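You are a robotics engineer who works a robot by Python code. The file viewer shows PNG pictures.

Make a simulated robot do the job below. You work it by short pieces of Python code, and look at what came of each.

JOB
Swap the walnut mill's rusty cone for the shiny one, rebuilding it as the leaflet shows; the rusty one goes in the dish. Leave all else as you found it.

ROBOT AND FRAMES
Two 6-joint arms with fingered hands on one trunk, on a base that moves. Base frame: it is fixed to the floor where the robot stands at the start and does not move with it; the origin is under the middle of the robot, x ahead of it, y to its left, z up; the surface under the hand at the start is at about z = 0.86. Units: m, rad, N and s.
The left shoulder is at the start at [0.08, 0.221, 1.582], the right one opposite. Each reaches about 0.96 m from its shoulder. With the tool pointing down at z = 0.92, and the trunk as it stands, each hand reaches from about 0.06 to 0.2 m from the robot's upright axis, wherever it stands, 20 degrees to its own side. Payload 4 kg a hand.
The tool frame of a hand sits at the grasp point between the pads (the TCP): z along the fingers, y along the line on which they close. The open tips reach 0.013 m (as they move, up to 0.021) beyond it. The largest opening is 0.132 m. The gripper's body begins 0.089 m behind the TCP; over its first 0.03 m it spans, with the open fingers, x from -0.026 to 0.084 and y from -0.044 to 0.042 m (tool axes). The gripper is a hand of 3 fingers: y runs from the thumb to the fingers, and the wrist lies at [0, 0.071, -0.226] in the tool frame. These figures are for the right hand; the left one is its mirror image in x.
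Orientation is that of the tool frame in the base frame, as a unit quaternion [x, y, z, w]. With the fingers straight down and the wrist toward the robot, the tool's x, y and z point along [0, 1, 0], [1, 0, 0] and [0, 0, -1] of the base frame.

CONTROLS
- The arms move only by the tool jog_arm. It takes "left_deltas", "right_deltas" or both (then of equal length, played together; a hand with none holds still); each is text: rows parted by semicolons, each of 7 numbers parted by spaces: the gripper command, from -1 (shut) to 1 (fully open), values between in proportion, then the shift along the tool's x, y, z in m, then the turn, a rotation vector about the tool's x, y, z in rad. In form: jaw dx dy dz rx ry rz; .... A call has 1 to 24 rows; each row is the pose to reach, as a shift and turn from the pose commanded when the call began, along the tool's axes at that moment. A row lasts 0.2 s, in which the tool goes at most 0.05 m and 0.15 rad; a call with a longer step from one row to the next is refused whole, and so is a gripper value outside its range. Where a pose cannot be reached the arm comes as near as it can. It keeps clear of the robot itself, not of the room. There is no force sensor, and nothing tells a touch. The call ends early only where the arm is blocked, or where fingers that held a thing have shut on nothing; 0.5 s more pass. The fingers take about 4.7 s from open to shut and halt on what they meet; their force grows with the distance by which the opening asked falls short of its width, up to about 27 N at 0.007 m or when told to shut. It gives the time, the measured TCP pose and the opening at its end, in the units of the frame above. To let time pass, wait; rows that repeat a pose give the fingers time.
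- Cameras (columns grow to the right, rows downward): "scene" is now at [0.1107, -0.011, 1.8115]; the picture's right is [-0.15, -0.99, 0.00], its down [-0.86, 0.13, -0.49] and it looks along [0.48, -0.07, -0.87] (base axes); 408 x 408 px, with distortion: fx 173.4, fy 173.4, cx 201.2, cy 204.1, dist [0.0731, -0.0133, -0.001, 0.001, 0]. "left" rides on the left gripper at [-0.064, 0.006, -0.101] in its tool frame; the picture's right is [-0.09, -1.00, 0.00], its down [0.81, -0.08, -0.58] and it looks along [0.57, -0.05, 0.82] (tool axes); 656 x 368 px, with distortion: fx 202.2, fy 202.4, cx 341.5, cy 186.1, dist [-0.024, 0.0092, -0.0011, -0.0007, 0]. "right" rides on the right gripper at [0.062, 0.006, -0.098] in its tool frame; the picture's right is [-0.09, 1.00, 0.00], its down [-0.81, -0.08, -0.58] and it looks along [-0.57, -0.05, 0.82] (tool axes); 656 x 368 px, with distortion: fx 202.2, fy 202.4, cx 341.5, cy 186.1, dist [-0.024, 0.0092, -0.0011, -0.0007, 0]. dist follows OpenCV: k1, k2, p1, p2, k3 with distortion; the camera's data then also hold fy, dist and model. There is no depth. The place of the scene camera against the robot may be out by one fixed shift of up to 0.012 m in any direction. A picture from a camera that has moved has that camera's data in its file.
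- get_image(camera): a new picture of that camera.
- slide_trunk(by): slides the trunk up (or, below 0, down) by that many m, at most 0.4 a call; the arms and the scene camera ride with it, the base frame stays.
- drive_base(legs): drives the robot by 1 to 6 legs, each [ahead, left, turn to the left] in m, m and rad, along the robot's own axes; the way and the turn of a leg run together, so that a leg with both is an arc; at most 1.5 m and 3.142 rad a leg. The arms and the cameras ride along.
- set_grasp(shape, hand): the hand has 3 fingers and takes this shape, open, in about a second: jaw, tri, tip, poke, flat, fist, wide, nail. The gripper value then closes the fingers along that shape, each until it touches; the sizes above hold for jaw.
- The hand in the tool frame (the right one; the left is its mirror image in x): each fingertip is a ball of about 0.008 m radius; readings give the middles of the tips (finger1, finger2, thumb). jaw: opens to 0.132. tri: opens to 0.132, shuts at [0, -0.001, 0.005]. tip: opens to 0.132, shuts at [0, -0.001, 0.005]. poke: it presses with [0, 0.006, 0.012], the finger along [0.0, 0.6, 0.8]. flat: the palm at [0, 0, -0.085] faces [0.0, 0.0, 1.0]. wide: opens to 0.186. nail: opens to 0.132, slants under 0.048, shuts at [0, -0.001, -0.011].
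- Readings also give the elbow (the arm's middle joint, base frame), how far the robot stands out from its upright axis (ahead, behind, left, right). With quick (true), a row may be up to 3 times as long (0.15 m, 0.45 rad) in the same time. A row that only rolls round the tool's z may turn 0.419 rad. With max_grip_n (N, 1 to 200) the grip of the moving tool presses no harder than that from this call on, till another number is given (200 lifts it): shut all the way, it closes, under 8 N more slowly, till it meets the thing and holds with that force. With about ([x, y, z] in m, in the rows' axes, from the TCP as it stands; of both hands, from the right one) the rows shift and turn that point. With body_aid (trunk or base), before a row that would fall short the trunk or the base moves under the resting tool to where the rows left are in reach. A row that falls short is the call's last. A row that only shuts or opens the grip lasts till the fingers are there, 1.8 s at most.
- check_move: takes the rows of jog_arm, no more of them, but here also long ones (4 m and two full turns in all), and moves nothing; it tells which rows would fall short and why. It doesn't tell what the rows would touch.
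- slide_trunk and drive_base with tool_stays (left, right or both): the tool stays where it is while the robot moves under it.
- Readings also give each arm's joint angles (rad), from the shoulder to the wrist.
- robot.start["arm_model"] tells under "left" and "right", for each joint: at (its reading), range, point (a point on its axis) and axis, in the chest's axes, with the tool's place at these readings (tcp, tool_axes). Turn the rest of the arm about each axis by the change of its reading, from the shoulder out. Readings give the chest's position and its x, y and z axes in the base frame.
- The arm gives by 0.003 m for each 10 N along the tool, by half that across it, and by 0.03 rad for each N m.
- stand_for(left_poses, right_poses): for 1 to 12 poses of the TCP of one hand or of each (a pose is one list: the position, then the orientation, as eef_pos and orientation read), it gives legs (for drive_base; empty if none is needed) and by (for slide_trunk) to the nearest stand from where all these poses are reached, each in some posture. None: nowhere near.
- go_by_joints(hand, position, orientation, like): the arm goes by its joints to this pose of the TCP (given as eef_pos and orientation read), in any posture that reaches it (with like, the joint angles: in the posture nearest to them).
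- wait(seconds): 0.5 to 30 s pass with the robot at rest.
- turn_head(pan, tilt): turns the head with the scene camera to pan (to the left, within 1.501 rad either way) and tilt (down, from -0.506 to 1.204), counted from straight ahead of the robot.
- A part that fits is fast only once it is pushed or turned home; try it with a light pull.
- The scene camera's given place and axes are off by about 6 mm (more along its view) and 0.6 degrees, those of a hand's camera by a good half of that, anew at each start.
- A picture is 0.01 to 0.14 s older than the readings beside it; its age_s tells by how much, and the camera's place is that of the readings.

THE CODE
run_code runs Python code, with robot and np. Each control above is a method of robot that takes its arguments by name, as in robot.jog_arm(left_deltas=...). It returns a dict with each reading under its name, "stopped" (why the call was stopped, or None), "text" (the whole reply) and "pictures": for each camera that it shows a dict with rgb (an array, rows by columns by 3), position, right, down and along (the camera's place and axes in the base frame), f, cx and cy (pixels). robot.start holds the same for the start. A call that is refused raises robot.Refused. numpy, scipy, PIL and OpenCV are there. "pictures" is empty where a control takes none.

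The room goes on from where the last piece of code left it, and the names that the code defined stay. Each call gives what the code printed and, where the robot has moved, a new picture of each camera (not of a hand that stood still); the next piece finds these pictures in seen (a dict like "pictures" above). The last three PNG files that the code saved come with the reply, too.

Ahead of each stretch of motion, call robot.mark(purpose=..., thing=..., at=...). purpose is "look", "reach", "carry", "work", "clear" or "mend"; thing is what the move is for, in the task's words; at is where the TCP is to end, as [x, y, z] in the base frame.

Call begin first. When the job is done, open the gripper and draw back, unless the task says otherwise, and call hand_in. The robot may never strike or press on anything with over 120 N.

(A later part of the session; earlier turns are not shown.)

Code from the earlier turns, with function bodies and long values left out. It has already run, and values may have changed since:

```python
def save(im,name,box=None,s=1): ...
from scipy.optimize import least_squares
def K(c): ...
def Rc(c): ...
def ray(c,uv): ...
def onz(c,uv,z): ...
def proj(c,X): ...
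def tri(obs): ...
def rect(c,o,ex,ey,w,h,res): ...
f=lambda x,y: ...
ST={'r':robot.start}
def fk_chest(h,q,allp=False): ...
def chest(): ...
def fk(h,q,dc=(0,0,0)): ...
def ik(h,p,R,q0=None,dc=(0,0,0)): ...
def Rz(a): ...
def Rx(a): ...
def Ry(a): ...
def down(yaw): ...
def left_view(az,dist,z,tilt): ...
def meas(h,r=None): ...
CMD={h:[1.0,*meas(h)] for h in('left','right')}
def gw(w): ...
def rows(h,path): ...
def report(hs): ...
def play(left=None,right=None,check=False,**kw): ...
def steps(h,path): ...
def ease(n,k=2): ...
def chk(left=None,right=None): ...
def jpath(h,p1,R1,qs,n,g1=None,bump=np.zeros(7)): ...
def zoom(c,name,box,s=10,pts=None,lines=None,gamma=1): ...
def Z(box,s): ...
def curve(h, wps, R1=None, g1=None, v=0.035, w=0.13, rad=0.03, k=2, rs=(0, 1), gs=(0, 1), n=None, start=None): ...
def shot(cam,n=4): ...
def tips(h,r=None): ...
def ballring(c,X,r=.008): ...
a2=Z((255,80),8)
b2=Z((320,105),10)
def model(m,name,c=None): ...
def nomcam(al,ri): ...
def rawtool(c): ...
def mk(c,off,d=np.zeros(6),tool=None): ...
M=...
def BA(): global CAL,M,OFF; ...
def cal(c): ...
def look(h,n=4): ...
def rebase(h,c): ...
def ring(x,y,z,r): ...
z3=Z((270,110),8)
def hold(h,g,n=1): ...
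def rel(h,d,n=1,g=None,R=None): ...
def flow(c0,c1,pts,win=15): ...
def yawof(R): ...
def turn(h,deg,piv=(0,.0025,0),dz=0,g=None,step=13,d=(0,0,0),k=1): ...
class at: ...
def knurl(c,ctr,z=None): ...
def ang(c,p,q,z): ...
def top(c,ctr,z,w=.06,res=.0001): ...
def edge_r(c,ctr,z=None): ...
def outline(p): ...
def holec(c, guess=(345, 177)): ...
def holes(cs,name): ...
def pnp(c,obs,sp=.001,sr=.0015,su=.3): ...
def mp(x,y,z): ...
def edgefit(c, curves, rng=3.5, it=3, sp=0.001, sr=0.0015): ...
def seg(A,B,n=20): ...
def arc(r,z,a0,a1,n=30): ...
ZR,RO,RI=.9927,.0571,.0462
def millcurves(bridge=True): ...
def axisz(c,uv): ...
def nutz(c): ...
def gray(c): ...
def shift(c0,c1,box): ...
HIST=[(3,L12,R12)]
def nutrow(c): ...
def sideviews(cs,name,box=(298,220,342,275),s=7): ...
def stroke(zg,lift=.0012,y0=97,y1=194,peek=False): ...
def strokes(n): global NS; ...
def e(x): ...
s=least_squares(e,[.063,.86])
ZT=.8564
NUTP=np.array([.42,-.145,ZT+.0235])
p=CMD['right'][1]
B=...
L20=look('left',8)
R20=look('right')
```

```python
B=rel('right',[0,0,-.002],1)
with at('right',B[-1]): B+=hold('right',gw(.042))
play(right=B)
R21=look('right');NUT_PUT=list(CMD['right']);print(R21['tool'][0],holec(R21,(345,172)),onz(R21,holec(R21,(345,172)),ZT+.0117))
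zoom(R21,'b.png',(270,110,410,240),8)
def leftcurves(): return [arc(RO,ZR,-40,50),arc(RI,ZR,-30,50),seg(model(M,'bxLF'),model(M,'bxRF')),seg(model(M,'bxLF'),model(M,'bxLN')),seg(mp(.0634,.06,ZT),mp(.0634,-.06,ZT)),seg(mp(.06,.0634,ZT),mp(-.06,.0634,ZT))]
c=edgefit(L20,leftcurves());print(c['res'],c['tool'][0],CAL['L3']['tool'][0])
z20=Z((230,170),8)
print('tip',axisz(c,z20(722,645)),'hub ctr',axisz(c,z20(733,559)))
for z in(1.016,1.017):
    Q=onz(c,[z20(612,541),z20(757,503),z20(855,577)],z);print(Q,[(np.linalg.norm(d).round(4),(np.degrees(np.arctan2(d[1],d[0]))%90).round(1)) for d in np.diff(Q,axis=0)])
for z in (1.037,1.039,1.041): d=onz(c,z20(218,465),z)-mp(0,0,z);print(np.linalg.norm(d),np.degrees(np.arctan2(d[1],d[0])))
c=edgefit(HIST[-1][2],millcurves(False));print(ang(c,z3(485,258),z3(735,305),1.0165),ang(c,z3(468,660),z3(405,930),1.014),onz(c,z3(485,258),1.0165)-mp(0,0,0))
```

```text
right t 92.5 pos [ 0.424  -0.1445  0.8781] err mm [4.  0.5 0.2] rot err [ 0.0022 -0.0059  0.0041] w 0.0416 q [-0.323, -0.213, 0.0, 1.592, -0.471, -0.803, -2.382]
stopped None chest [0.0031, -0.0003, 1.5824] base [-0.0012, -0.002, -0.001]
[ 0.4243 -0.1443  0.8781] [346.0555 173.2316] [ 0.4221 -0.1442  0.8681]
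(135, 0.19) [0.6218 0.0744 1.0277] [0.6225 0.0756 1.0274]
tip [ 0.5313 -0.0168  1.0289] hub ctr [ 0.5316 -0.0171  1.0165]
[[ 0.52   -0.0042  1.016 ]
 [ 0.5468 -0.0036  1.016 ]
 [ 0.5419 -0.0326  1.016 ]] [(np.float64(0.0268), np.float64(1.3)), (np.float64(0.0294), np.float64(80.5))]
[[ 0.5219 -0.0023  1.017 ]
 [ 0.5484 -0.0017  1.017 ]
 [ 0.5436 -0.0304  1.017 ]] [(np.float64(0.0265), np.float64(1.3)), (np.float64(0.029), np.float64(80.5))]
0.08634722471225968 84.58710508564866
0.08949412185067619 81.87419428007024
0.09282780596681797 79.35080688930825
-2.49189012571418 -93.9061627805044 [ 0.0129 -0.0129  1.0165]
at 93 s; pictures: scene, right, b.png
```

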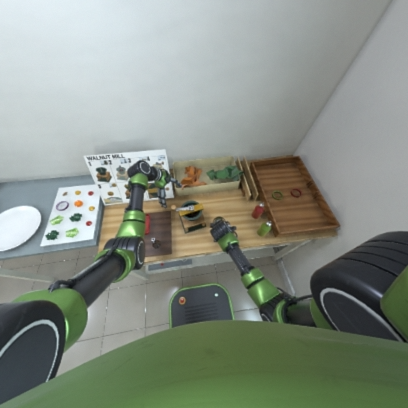

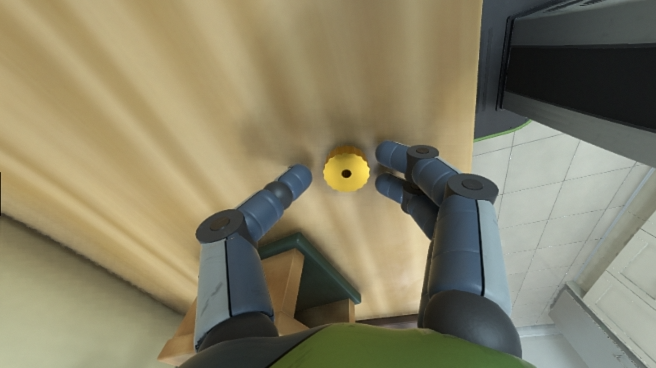

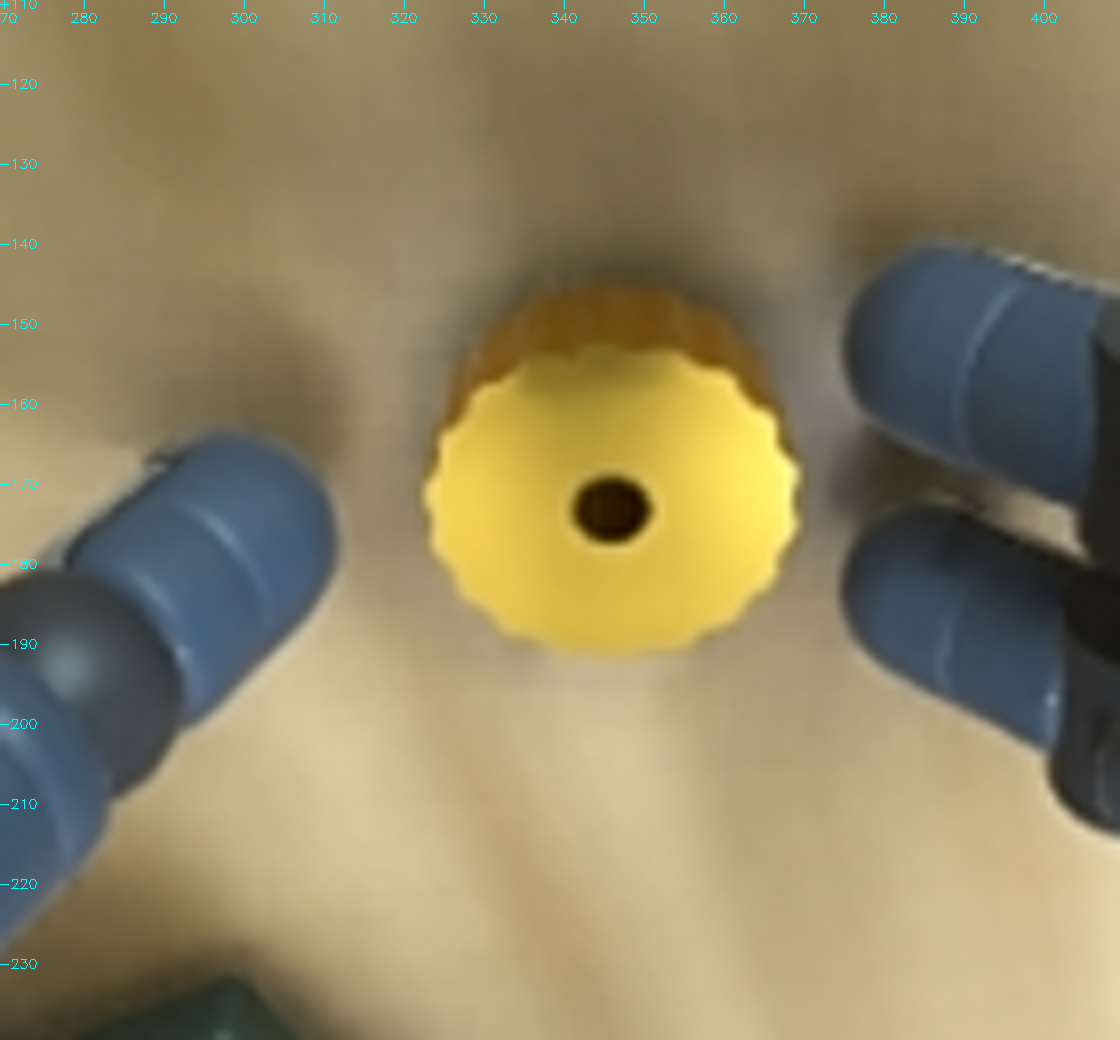

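```python
T=np.array([.529,-.0162,1.0248])
B=curve('right',[[.42,-.145,1.04],T+[0,0,.055],T+[0,0,.008]],down(176),v=.042,rad=.06,rs=(.2,.8))
with at('right',B[-1]): B+=rel('right',[0,0,-.008],1)
print(np.array([b[1] for b in B]),steps('right',B))
robot.mark(purpose='reach',thing="the mill's crank",at=[.531,-.017,1.025])
play(right=B)
L22=edgefit(look('left'),leftcurves());R22=edgefit(look('right'),millcurves(False));print(R22['tool'][0],R22['res'],yawof(R22['tool'][1]))
def sq(c,yaw,hw,R=None): return np.array(c)+np.array([[1,1,0],[-1,1,0],[-1,-1,0],[1,-1,0]])*hw@(Rz(yaw) if R is None else R).T
zoom(L22,'a.png',(270,200,380,300),10,lines=[sq(mp(0,0,1.0165),86,.013)]); zoom(R22,'b.png',(270,110,410,290),7,lines=[sq(mp(0,0,1.0165),86,.013)])
```

```text
[[ 0.42   -0.145   0.8908]
 [ 0.42   -0.145   0.9167]
 [ 0.42   -0.145   0.9554]
 [ 0.4207 -0.1442  0.9941]
 [ 0.4301 -0.1331  1.0294]
 [ 0.4506 -0.1088  1.0506]
 [ 0.4749 -0.0801  1.06  ]
 [ 0.4993 -0.0513  1.0686]
 [ 0.524  -0.0221  1.0685]
 [ 0.529  -0.0162  1.0457]
 [ 0.529  -0.0162  1.0328]
 [ 0.529  -0.0162  1.0248]] (np.float64(0.03875182217151485), 0.02585672965917533)
right t 95.4 pos [ 0.5313 -0.0135  1.025 ] err mm [2.3 2.7 0.2] rot err [ 0.0042 -0.0016  0.0033] w 0.0422 q [-0.506, 0.138, 0.0, 1.653, -0.38, -1.197, -2.534]
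stopped None chest [0.0042, 0.0002, 1.5821] base [-0.0012, -0.002, -0.001]
[ 0.53   -0.0167  1.0257] (131, 0.11) 175.82271886317608
at 95 s; pictures: scene, right, a.png, b.png
```

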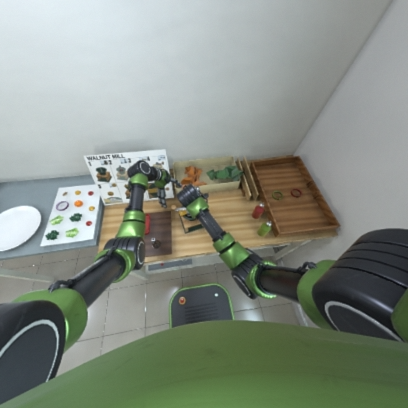

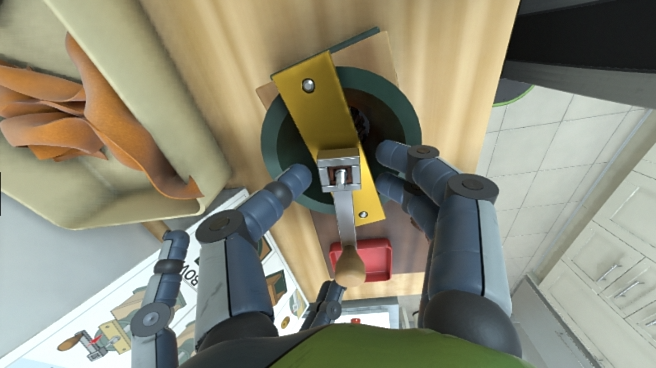

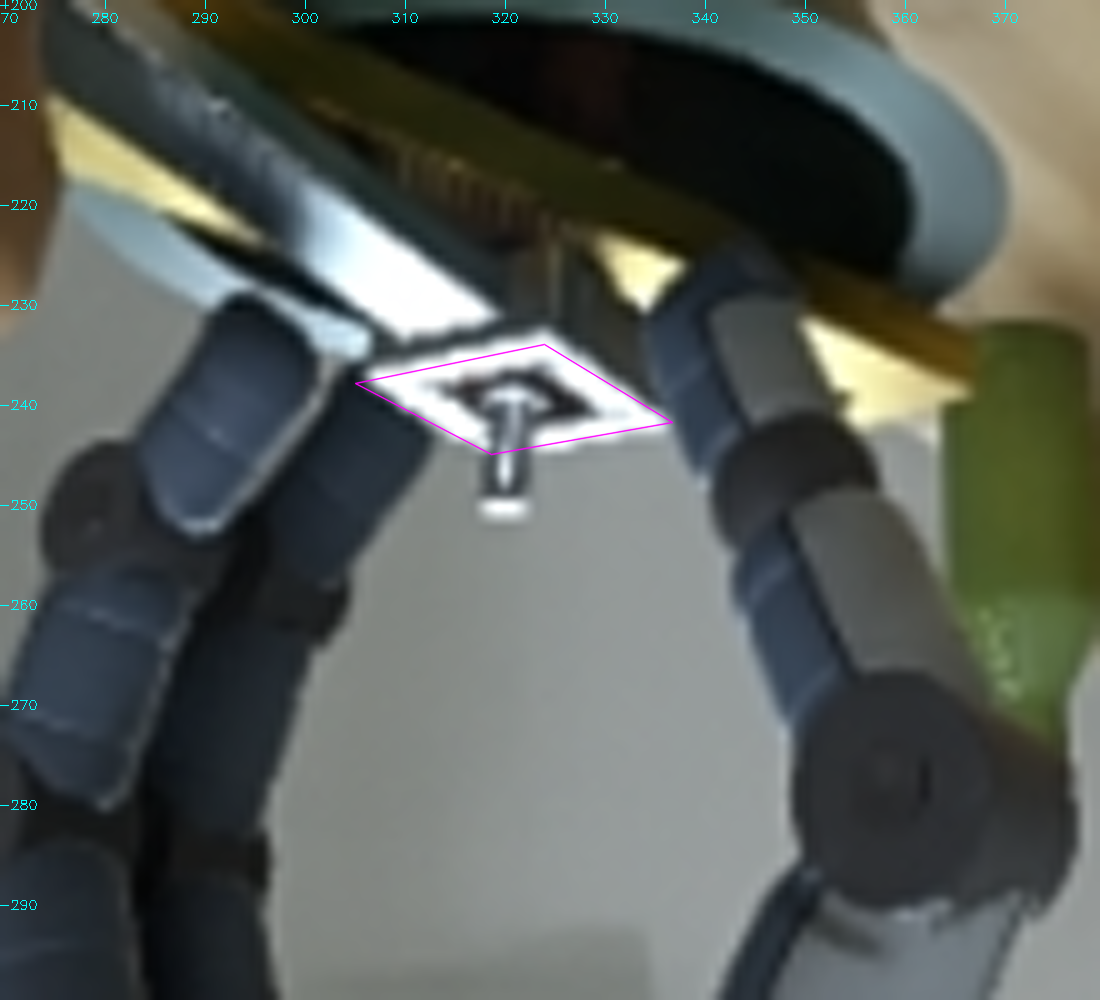

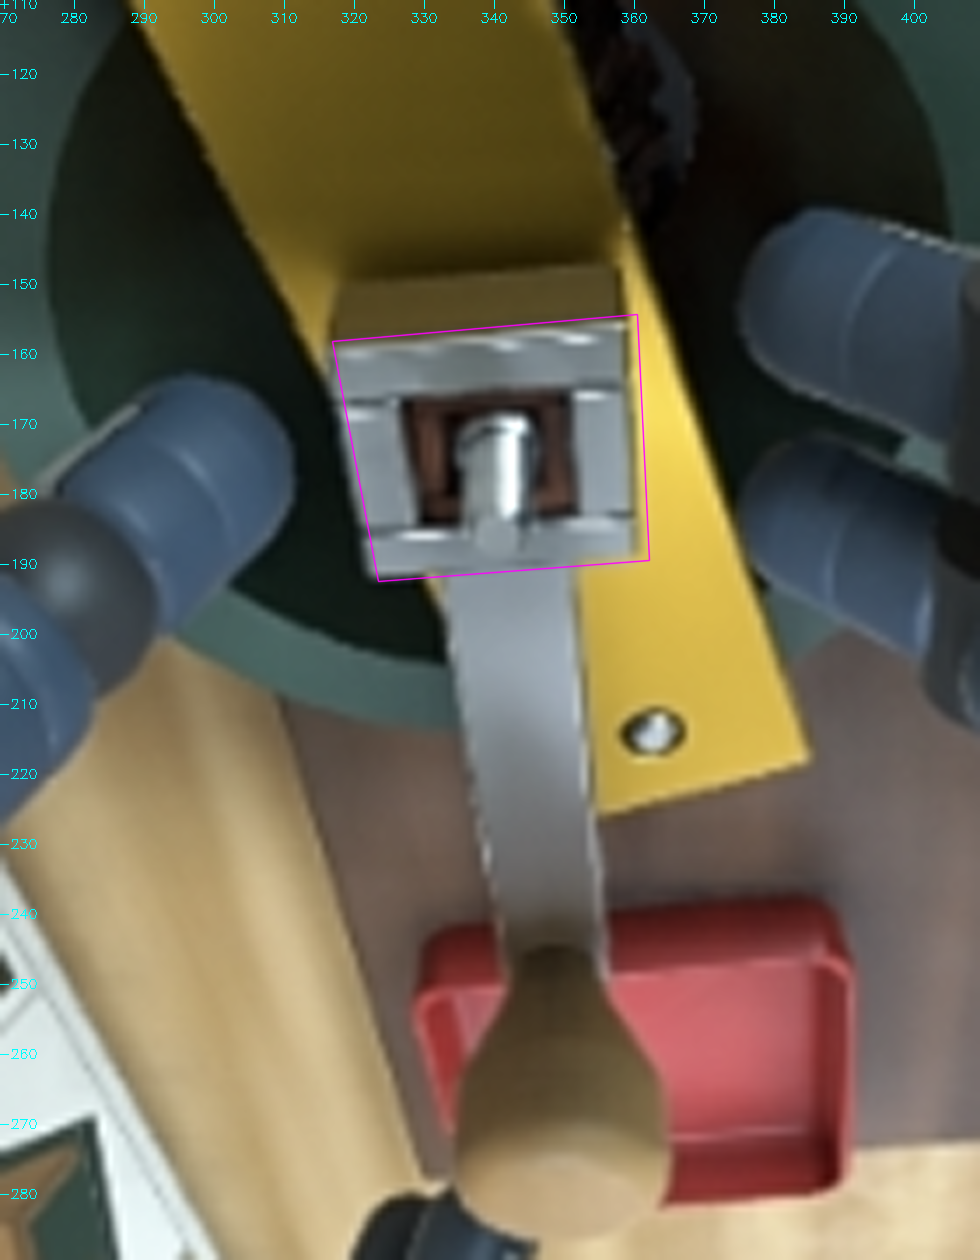

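```python
B=rel('right',[.0016,0,-.0005],g=gw(.034))
with at('right',B[-1]): B+=hold('right',-1)
play(right=B,max_grip_n=14)
L23=edgefit(look('left'),leftcurves());R23=edgefit(look('right',8),millcurves(False));print(R23['tool'][0],R23['res'],yawof(R23['tool'][1])); CR_CMD=list(CMD['right'])
robot.mark(purpose='work',thing="the mill's crank",at=[.531,-.017,1.06])
B=rel('right',[0,0,.012],3)
with at('right',B[-1]): B+=rel('right',[0,0,.022],2)
play(right=B)
L24=edgefit(look('left'),leftcurves());R24=edgefit(look('right',8),millcurves(False));print(R24['tool'][0],R24['res'],yawof(R24['tool'][1]))
zoom(L24,'a.png',(230,190,380,320),8); zoom(R23,'b.png',(270,110,410,290),6); zoom(R24,'c.png',(270,110,410,290),6)
```

```text
right t 97.4 pos [ 0.5315 -0.0161  1.0257] err mm [0.9 0.1 1.4] rot err [ 0.0042 -0.0016  0.0048] w 0.0224 q [-0.504, 0.138, 0.0, 1.651, -0.379, -1.196, -2.538]
stopped None chest [0.0042, 0.0001, 1.5821] base [-0.0012, -0.002, -0.001]
[ 0.531  -0.0172  1.0253] (135, 0.11) 176.1760054533429
right t 98.9 pos [ 0.5319 -0.0141  1.0585] err mm [1.3 2.1 0.2] rot err [ 0.0027 -0.0029  0.0033] w 0.0224 q [-0.504, 0.155, 0.0, 1.73, -0.368, -1.285, -2.573]
stopped None chest [0.0041, 0.0001, 1.5821] base [-0.0012, -0.002, -0.001]
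[ 0.5321 -0.0171  1.0591] (137, 0.11) 176.10549277580265
at 99 s; pictures: scene, right, a.png, b.png, c.png
```

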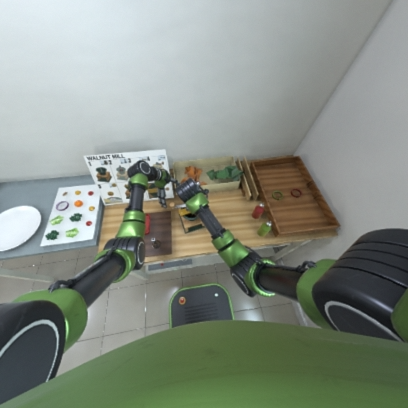

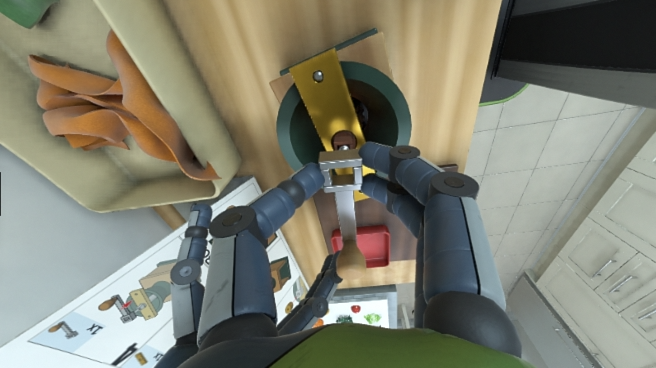

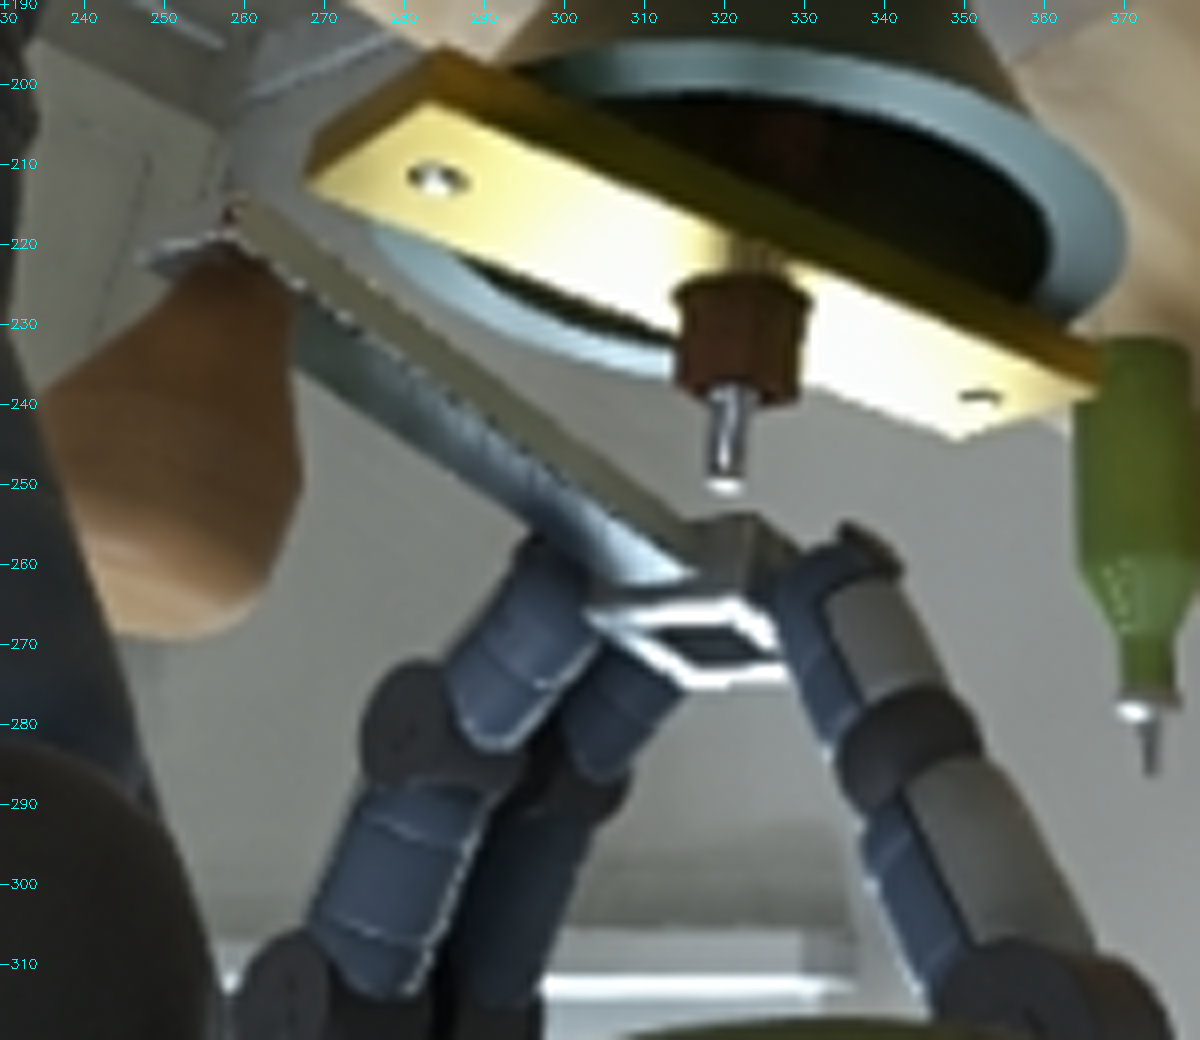

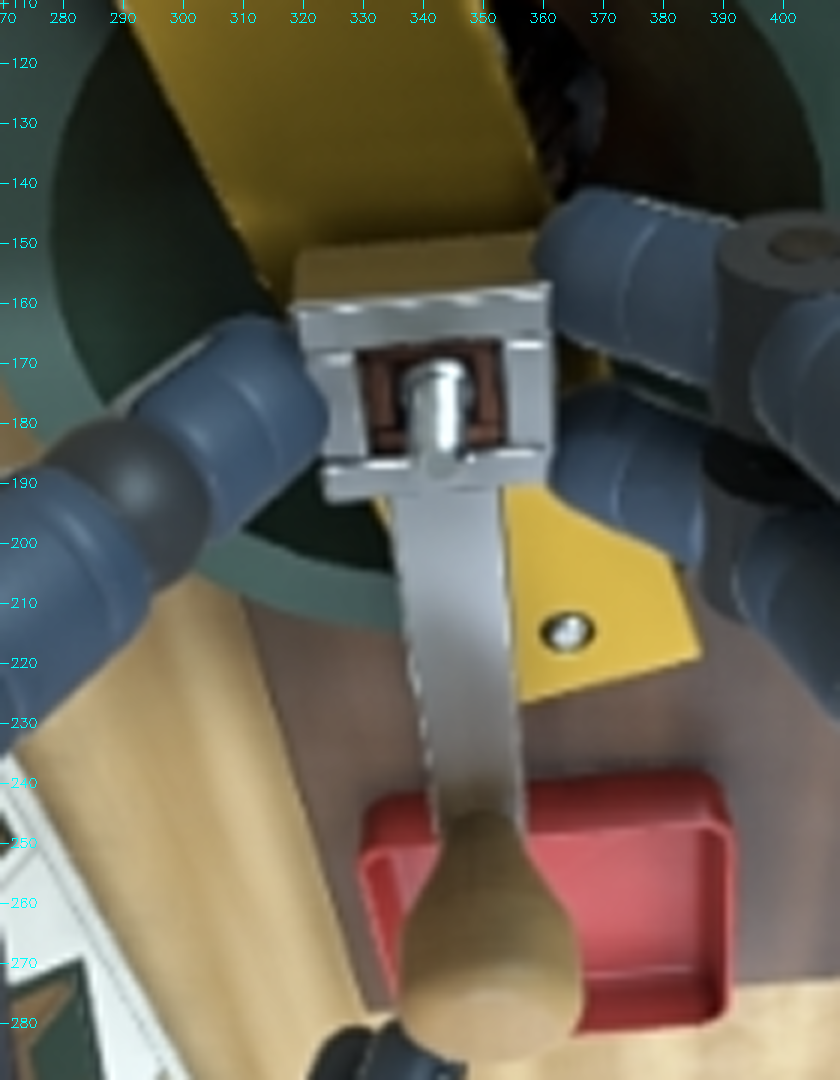

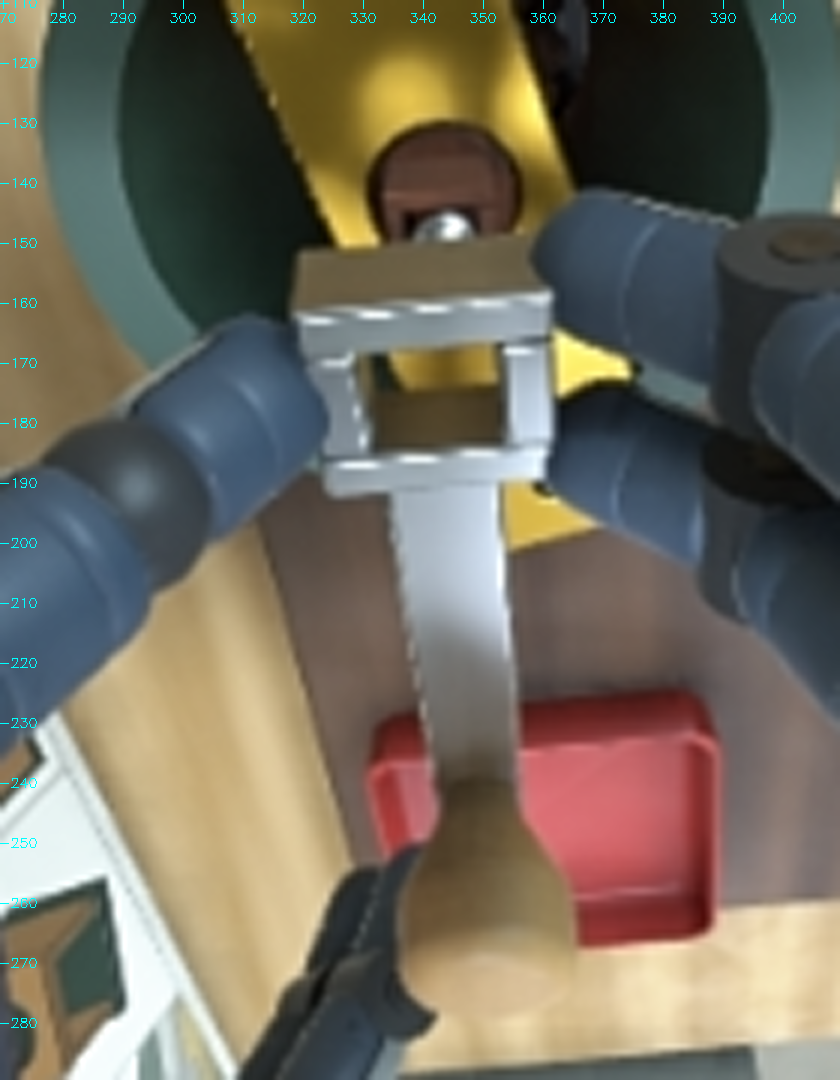

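```python
CRP=np.array([.505,-.235,.8777]); p=CMD['right'][1]
B=curve('right',[p+[0,0,.04],[.505,-.235,1.06],CRP+[0,0,.012]],down(130),v=.04,rad=.06,rs=(.1,.7))
with at('right',B[-1]): B+=rel('right',[0,0,-.012],3)
chk(right=B);print(np.array([b[1] for b in B]))
```

```text
right 16 [0.036 0.122] every row is in reach
right fingertips at the last pose, as now bent (base frame): [[0.488, -0.228, 0.873], [0.506, -0.212, 0.872], [0.522, -0.249, 0.875]]
[[ 0.5306 -0.0162  1.0705]
 [ 0.5294 -0.0263  1.0896]
 [ 0.5252 -0.0623  1.0899]
 [ 0.521  -0.0981  1.084 ]
 [ 0.5168 -0.1338  1.0777]
 [ 0.5127 -0.1695  1.0715]
 [ 0.5086 -0.204   1.0609]
 [ 0.5058 -0.2282  1.0347]
 [ 0.505  -0.235   0.9992]
 [ 0.505  -0.235   0.9627]
 [ 0.505  -0.235   0.9262]
 [ 0.505  -0.235   0.9019]
 [ 0.505  -0.235   0.8897]
 [ 0.505  -0.235   0.8857]
 [ 0.505  -0.235   0.8817]
 [ 0.505  -0.235   0.8777]]
at 99 s; pictures: scene
```

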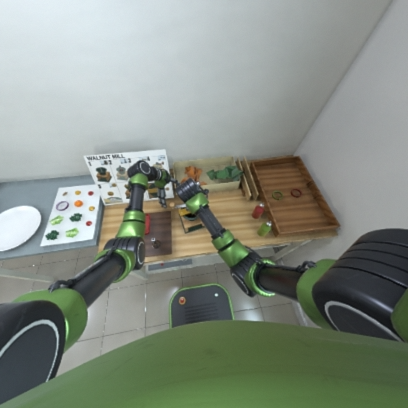

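```python
robot.mark(purpose='carry',thing="the mill's crank",at=CRP.tolist())
play(right=B,max_grip_n=22)
R25=look('right',6);print(R25['tool'][0])
zoom(R25,'b.png',(270,110,410,290),6)
```

```text
right t 102.4 pos [ 0.5083 -0.236   0.8785] err mm [ 3.3 -1.   0.8] rot err [ 0.0065 -0.0061  0.0042] w 0.0229 q [-0.101, 0.038, 0.0, 1.34, -0.656, -1.037, -1.925]
stopped None chest [0.0043, -0.0014, 1.5818] base [-0.0012, -0.002, -0.001]
[ 0.5085 -0.2354  0.8785]
at 102 s; pictures: scene, right, b.png
```

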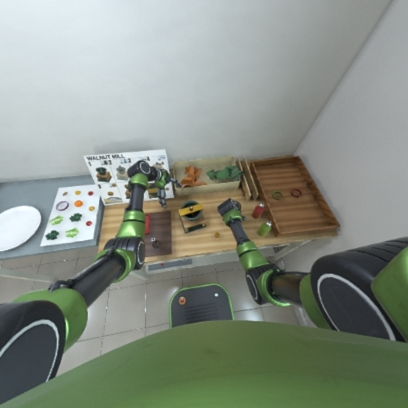

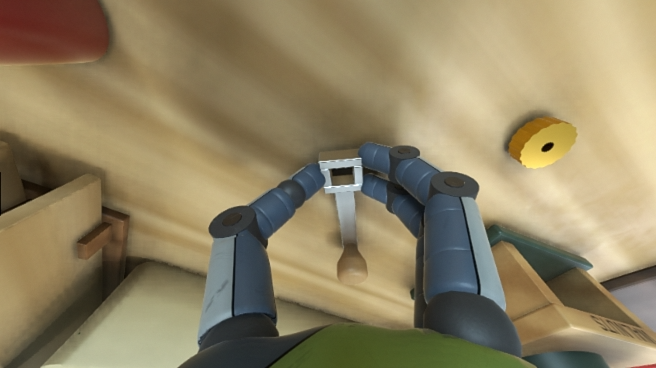

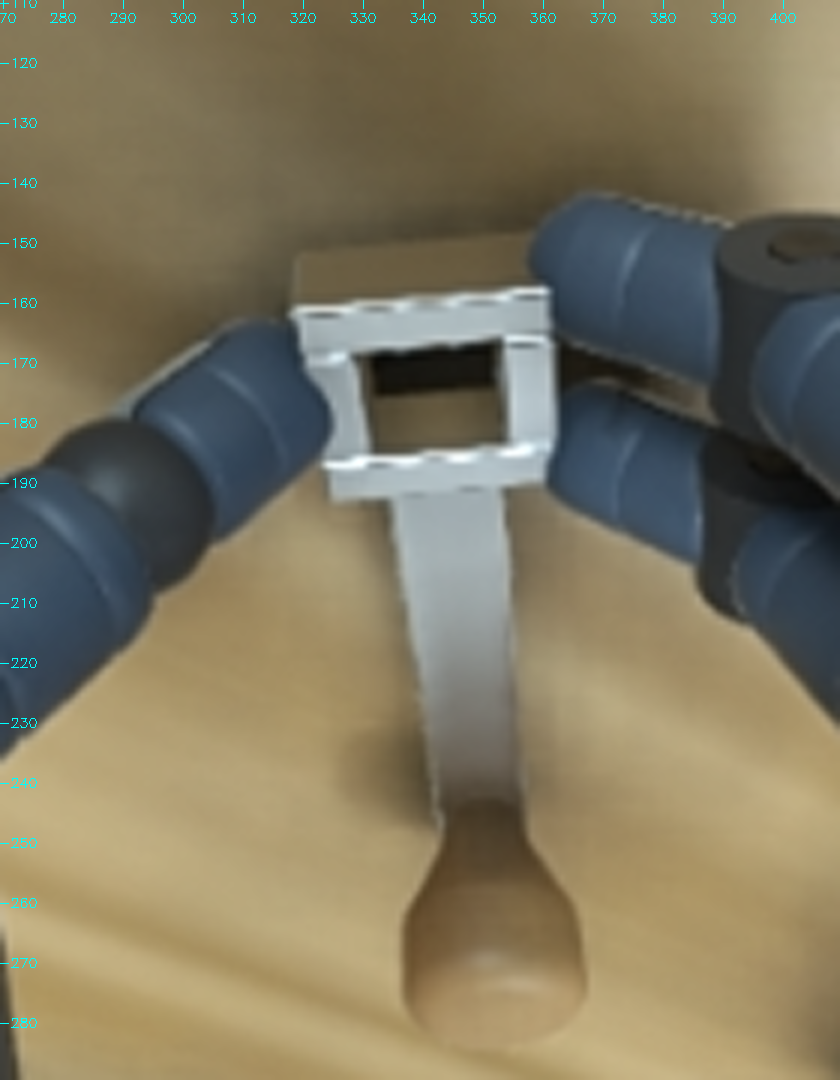

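```python
play(right=rel('right',[0,0,-.0005],g=gw(.044)))
R26=look('right',6);CR_PUT=list(CMD['right'])
T=np.array([.5303,-.0162,1.009])
B=curve('right',[[.505,-.235,1.04],T+[0,0,.07],T+[0,0,.008]],down(191),v=.042,rad=.06,rs=(.25,.85))
with at('right',B[-1]): B+=rel('right',[0,0,-.008],1)
r=robot.check_move(right_deltas=rows('right',B))['text'];print(r,steps('right',B));print(np.array([b[1] for b in B]))
zoom(R26,'c.png',(270,110,410,290),6)
if 'every row' in r:
    robot.mark(purpose='reach',thing="the mill's bridge",at=[.531,-.017,1.009])
    play(right=B)
    L27=edgefit(look('left'),leftcurves());R27=edgefit(look('right'),millcurves());print(R27['tool'][0],R27['res'],yawof(R27['tool'][1]))
    zoom(L27,'a.png',(260,180,380,280),10); zoom(R27,'b.png',(250,40,440,250),6,lines=[outline('br')])
```

```text
right t 103.6 pos [ 0.5094 -0.2333  0.8776] err mm [4.4 1.7 0.4] rot err [ 0.0065 -0.0061  0.0042] w 0.0449 q [-0.101, 0.038, 0.0, 1.337, -0.658, -1.033, -1.922]
stopped None chest [0.0042, -0.0014, 1.5818] base [-0.0012, -0.002, -0.001]
every row is in reach
right fingertips at the last pose, as now bent (base frame): [[0.506, -0.033, 1.005], [0.501, -0.01, 1.005], [0.563, -0.009, 1.006]] (np.float64(0.029375804927477423), 0.12674414806149326)
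[[ 0.505  -0.235   0.887 ]
 [ 0.505  -0.235   0.9066]
 [ 0.505  -0.235   0.936 ]
 [ 0.505  -0.235   0.9653]
 [ 0.5051 -0.2339  0.9946]
 [ 0.5062 -0.2242  1.0221]
 [ 0.5087 -0.2029  1.0416]
 [ 0.5119 -0.1752  1.0507]
 [ 0.5152 -0.1465  1.0558]
 [ 0.5186 -0.1178  1.0609]
 [ 0.5219 -0.089   1.066 ]
 [ 0.5252 -0.0602  1.0705]
 [ 0.5286 -0.0313  1.0687]
 [ 0.5303 -0.0162  1.0464]
 [ 0.5303 -0.0162  1.0268]
 [ 0.5303 -0.0162  1.017 ]
 [ 0.5303 -0.0162  1.009 ]]
right t 107.8 pos [ 0.533  -0.0144  1.0101] err mm [2.7 1.8 1.1] rot err [ 0.0044 -0.001   0.0078] w 0.045 q [-0.468, 0.117, 0.0, 1.632, -0.194, -1.07, -2.84]
stopped None chest [0.0044, 0.0008, 1.5813] base [-0.0012, -0.002, -0.001]
[ 0.5318 -0.016   1.0097] (149, 0.13) 191.38513952966056
at 108 s; pictures: scene, right, c.png, a.png, b.png
```

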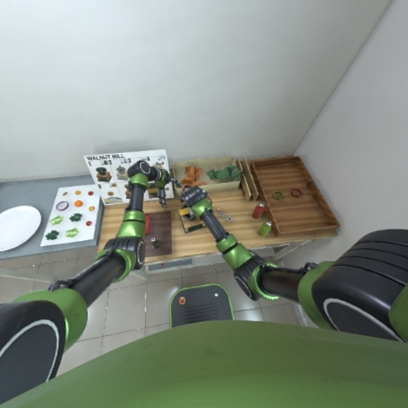

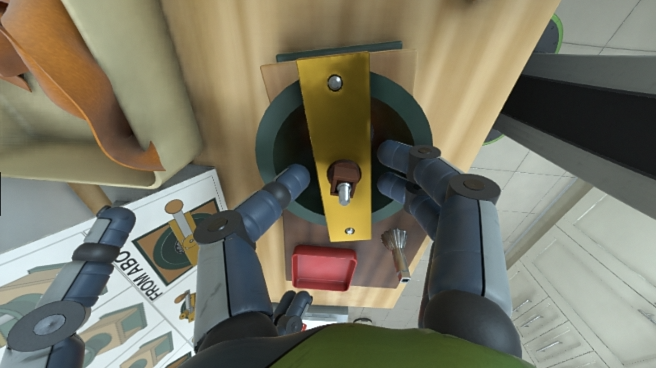

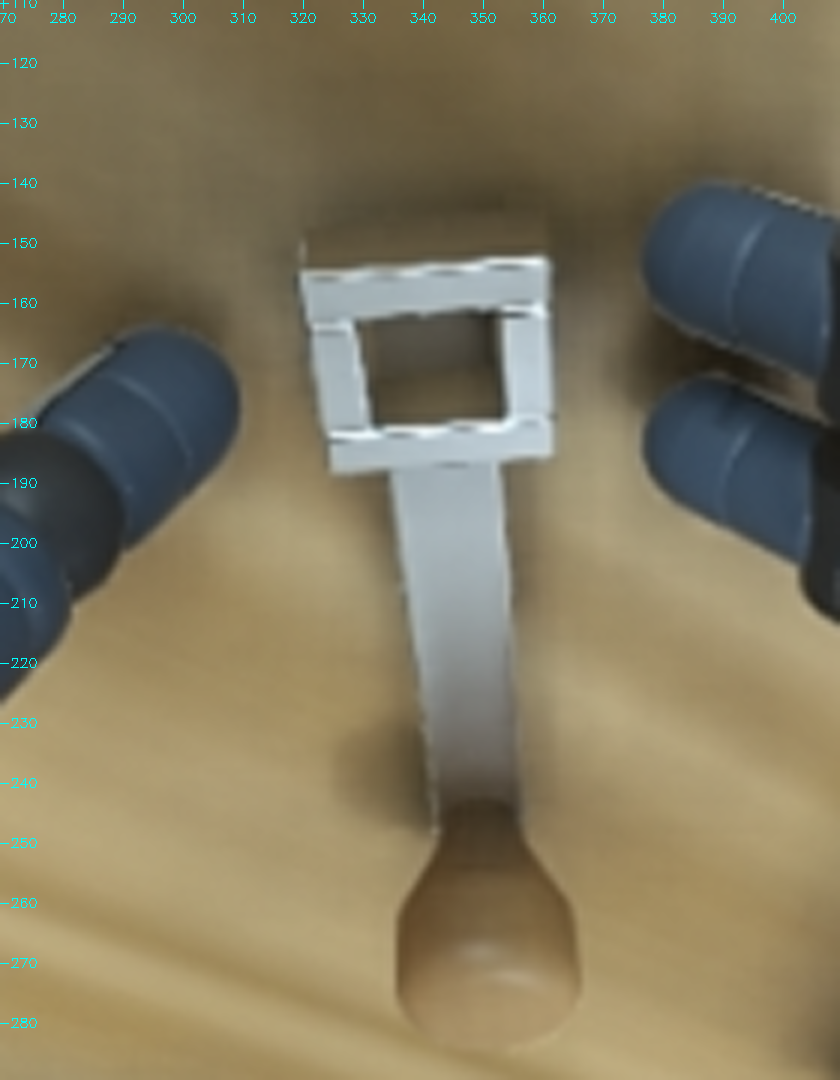

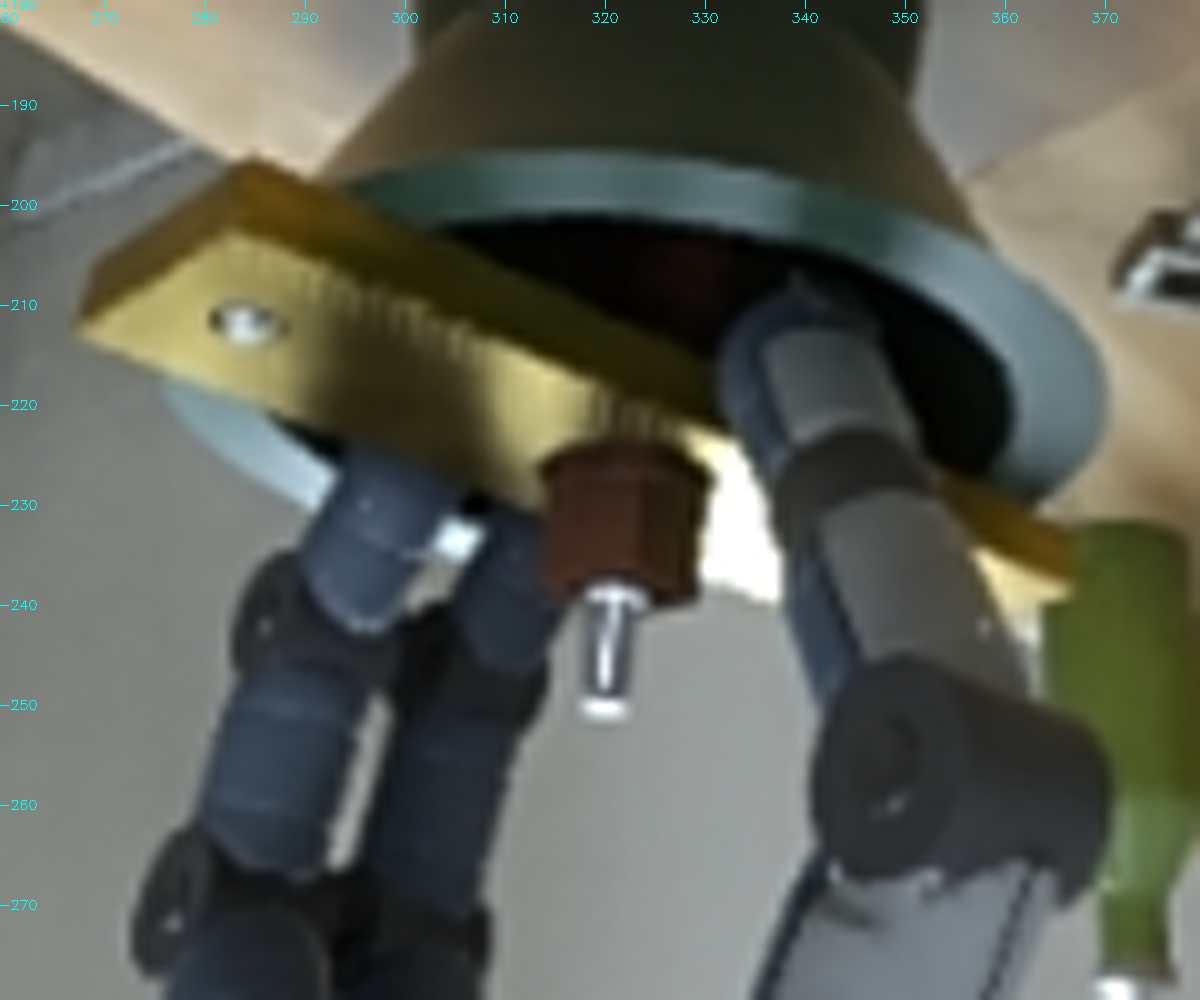

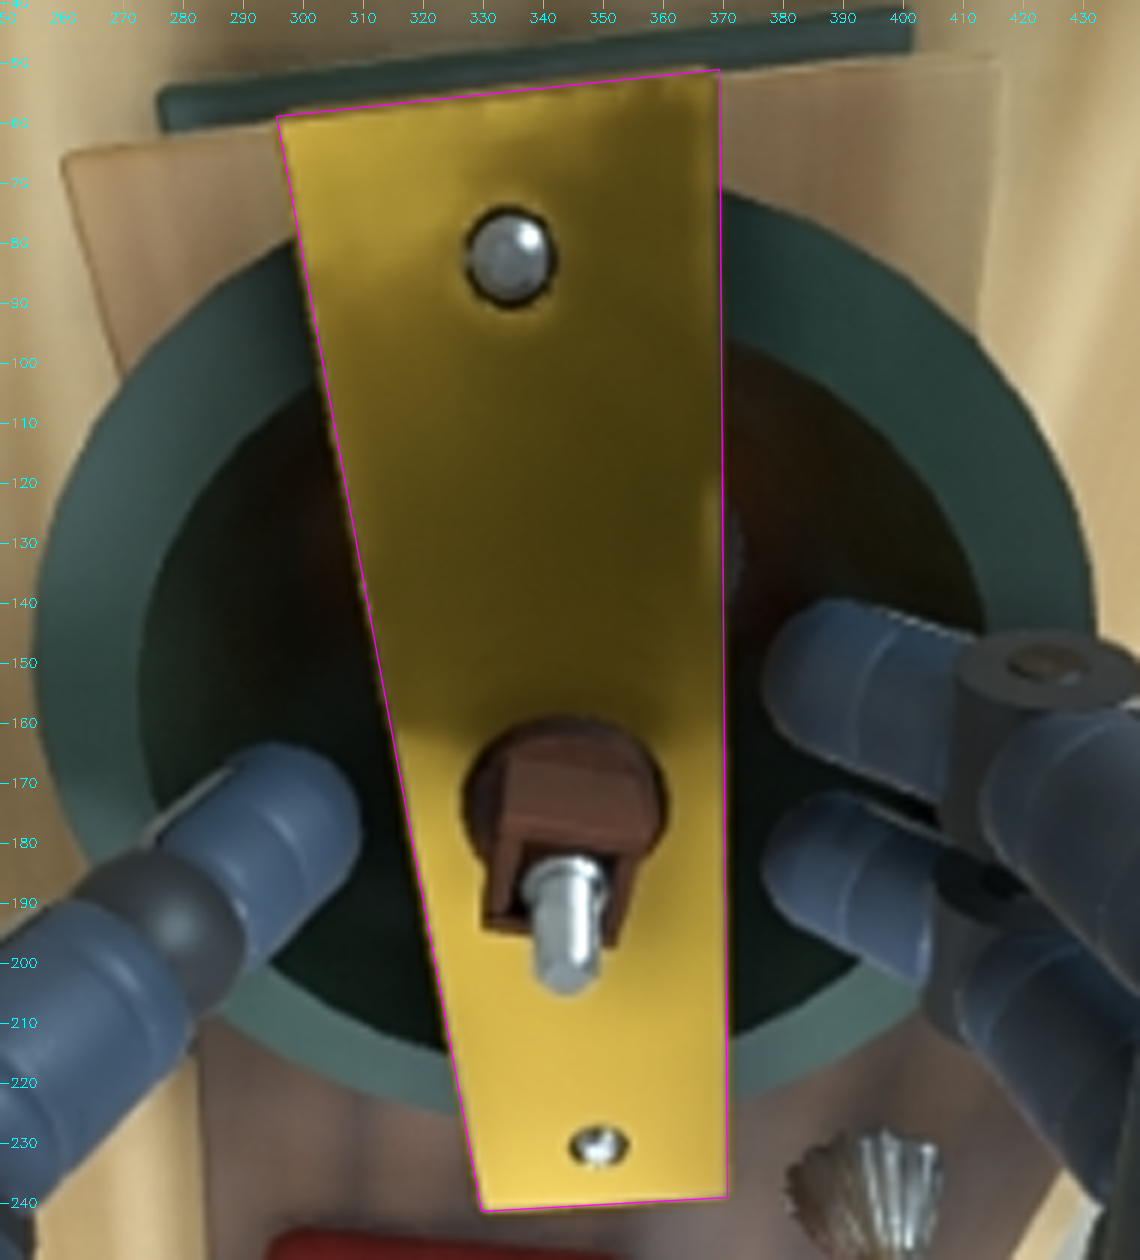

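```python
B=rel('right',[0,0,-.0005],g=-1)
play(right=B+B,max_grip_n=16)
L28=edgefit(look('left',8),leftcurves());R28=edgefit(look('right',8),millcurves());print(R28['tool'][0],R28['res'],yawof(R28['tool'][1])); BR_CMD=list(CMD['right'])
robot.mark(purpose='work',thing="the mill's bridge",at=[.531,-.017,1.06])
play(right=rel('right',[0,0,.011],4))
L29=edgefit(look('left',8),leftcurves());R29=edgefit(look('right',8),millcurves(False));print(R29['tool'][0],R29['res'],yawof(R29['tool'][1]))
zoom(L29,'a.png',(260,180,380,280),10); zoom(R28,'b.png',(280,40,410,250),5); zoom(R29,'c.png',(280,40,410,250),5)
```

```text
right t 109.2 pos [ 0.5327 -0.0145  1.0099] err mm [2.4 1.7 1.4] rot err [0.0041 0.0018 0.0078] w 0.0318 q [-0.466, 0.117, 0.0, 1.632, -0.194, -1.072, -2.84]
stopped None chest [0.0045, 0.0008, 1.5813] base [-0.0012, -0.002, -0.001]
[ 0.5315 -0.0162  1.0094] (151, 0.18) 191.3829513414332
right t 110.4 pos [ 0.5333 -0.0152  1.02  ] err mm [3.  1.  0.5] rot err [ 0.0044 -0.001   0.0078] w 0.0316 q [-0.466, 0.12, 0.0, 1.658, -0.19, -1.1, -2.847]
stopped None chest [0.0047, 0.0008, 1.5813] base [-0.0012, -0.002, -0.001]
[ 0.5323 -0.0164  1.0201] (130, 0.1) 191.39110871576963
at 110 s; pictures: scene, right, a.png, b.png, c.png
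```

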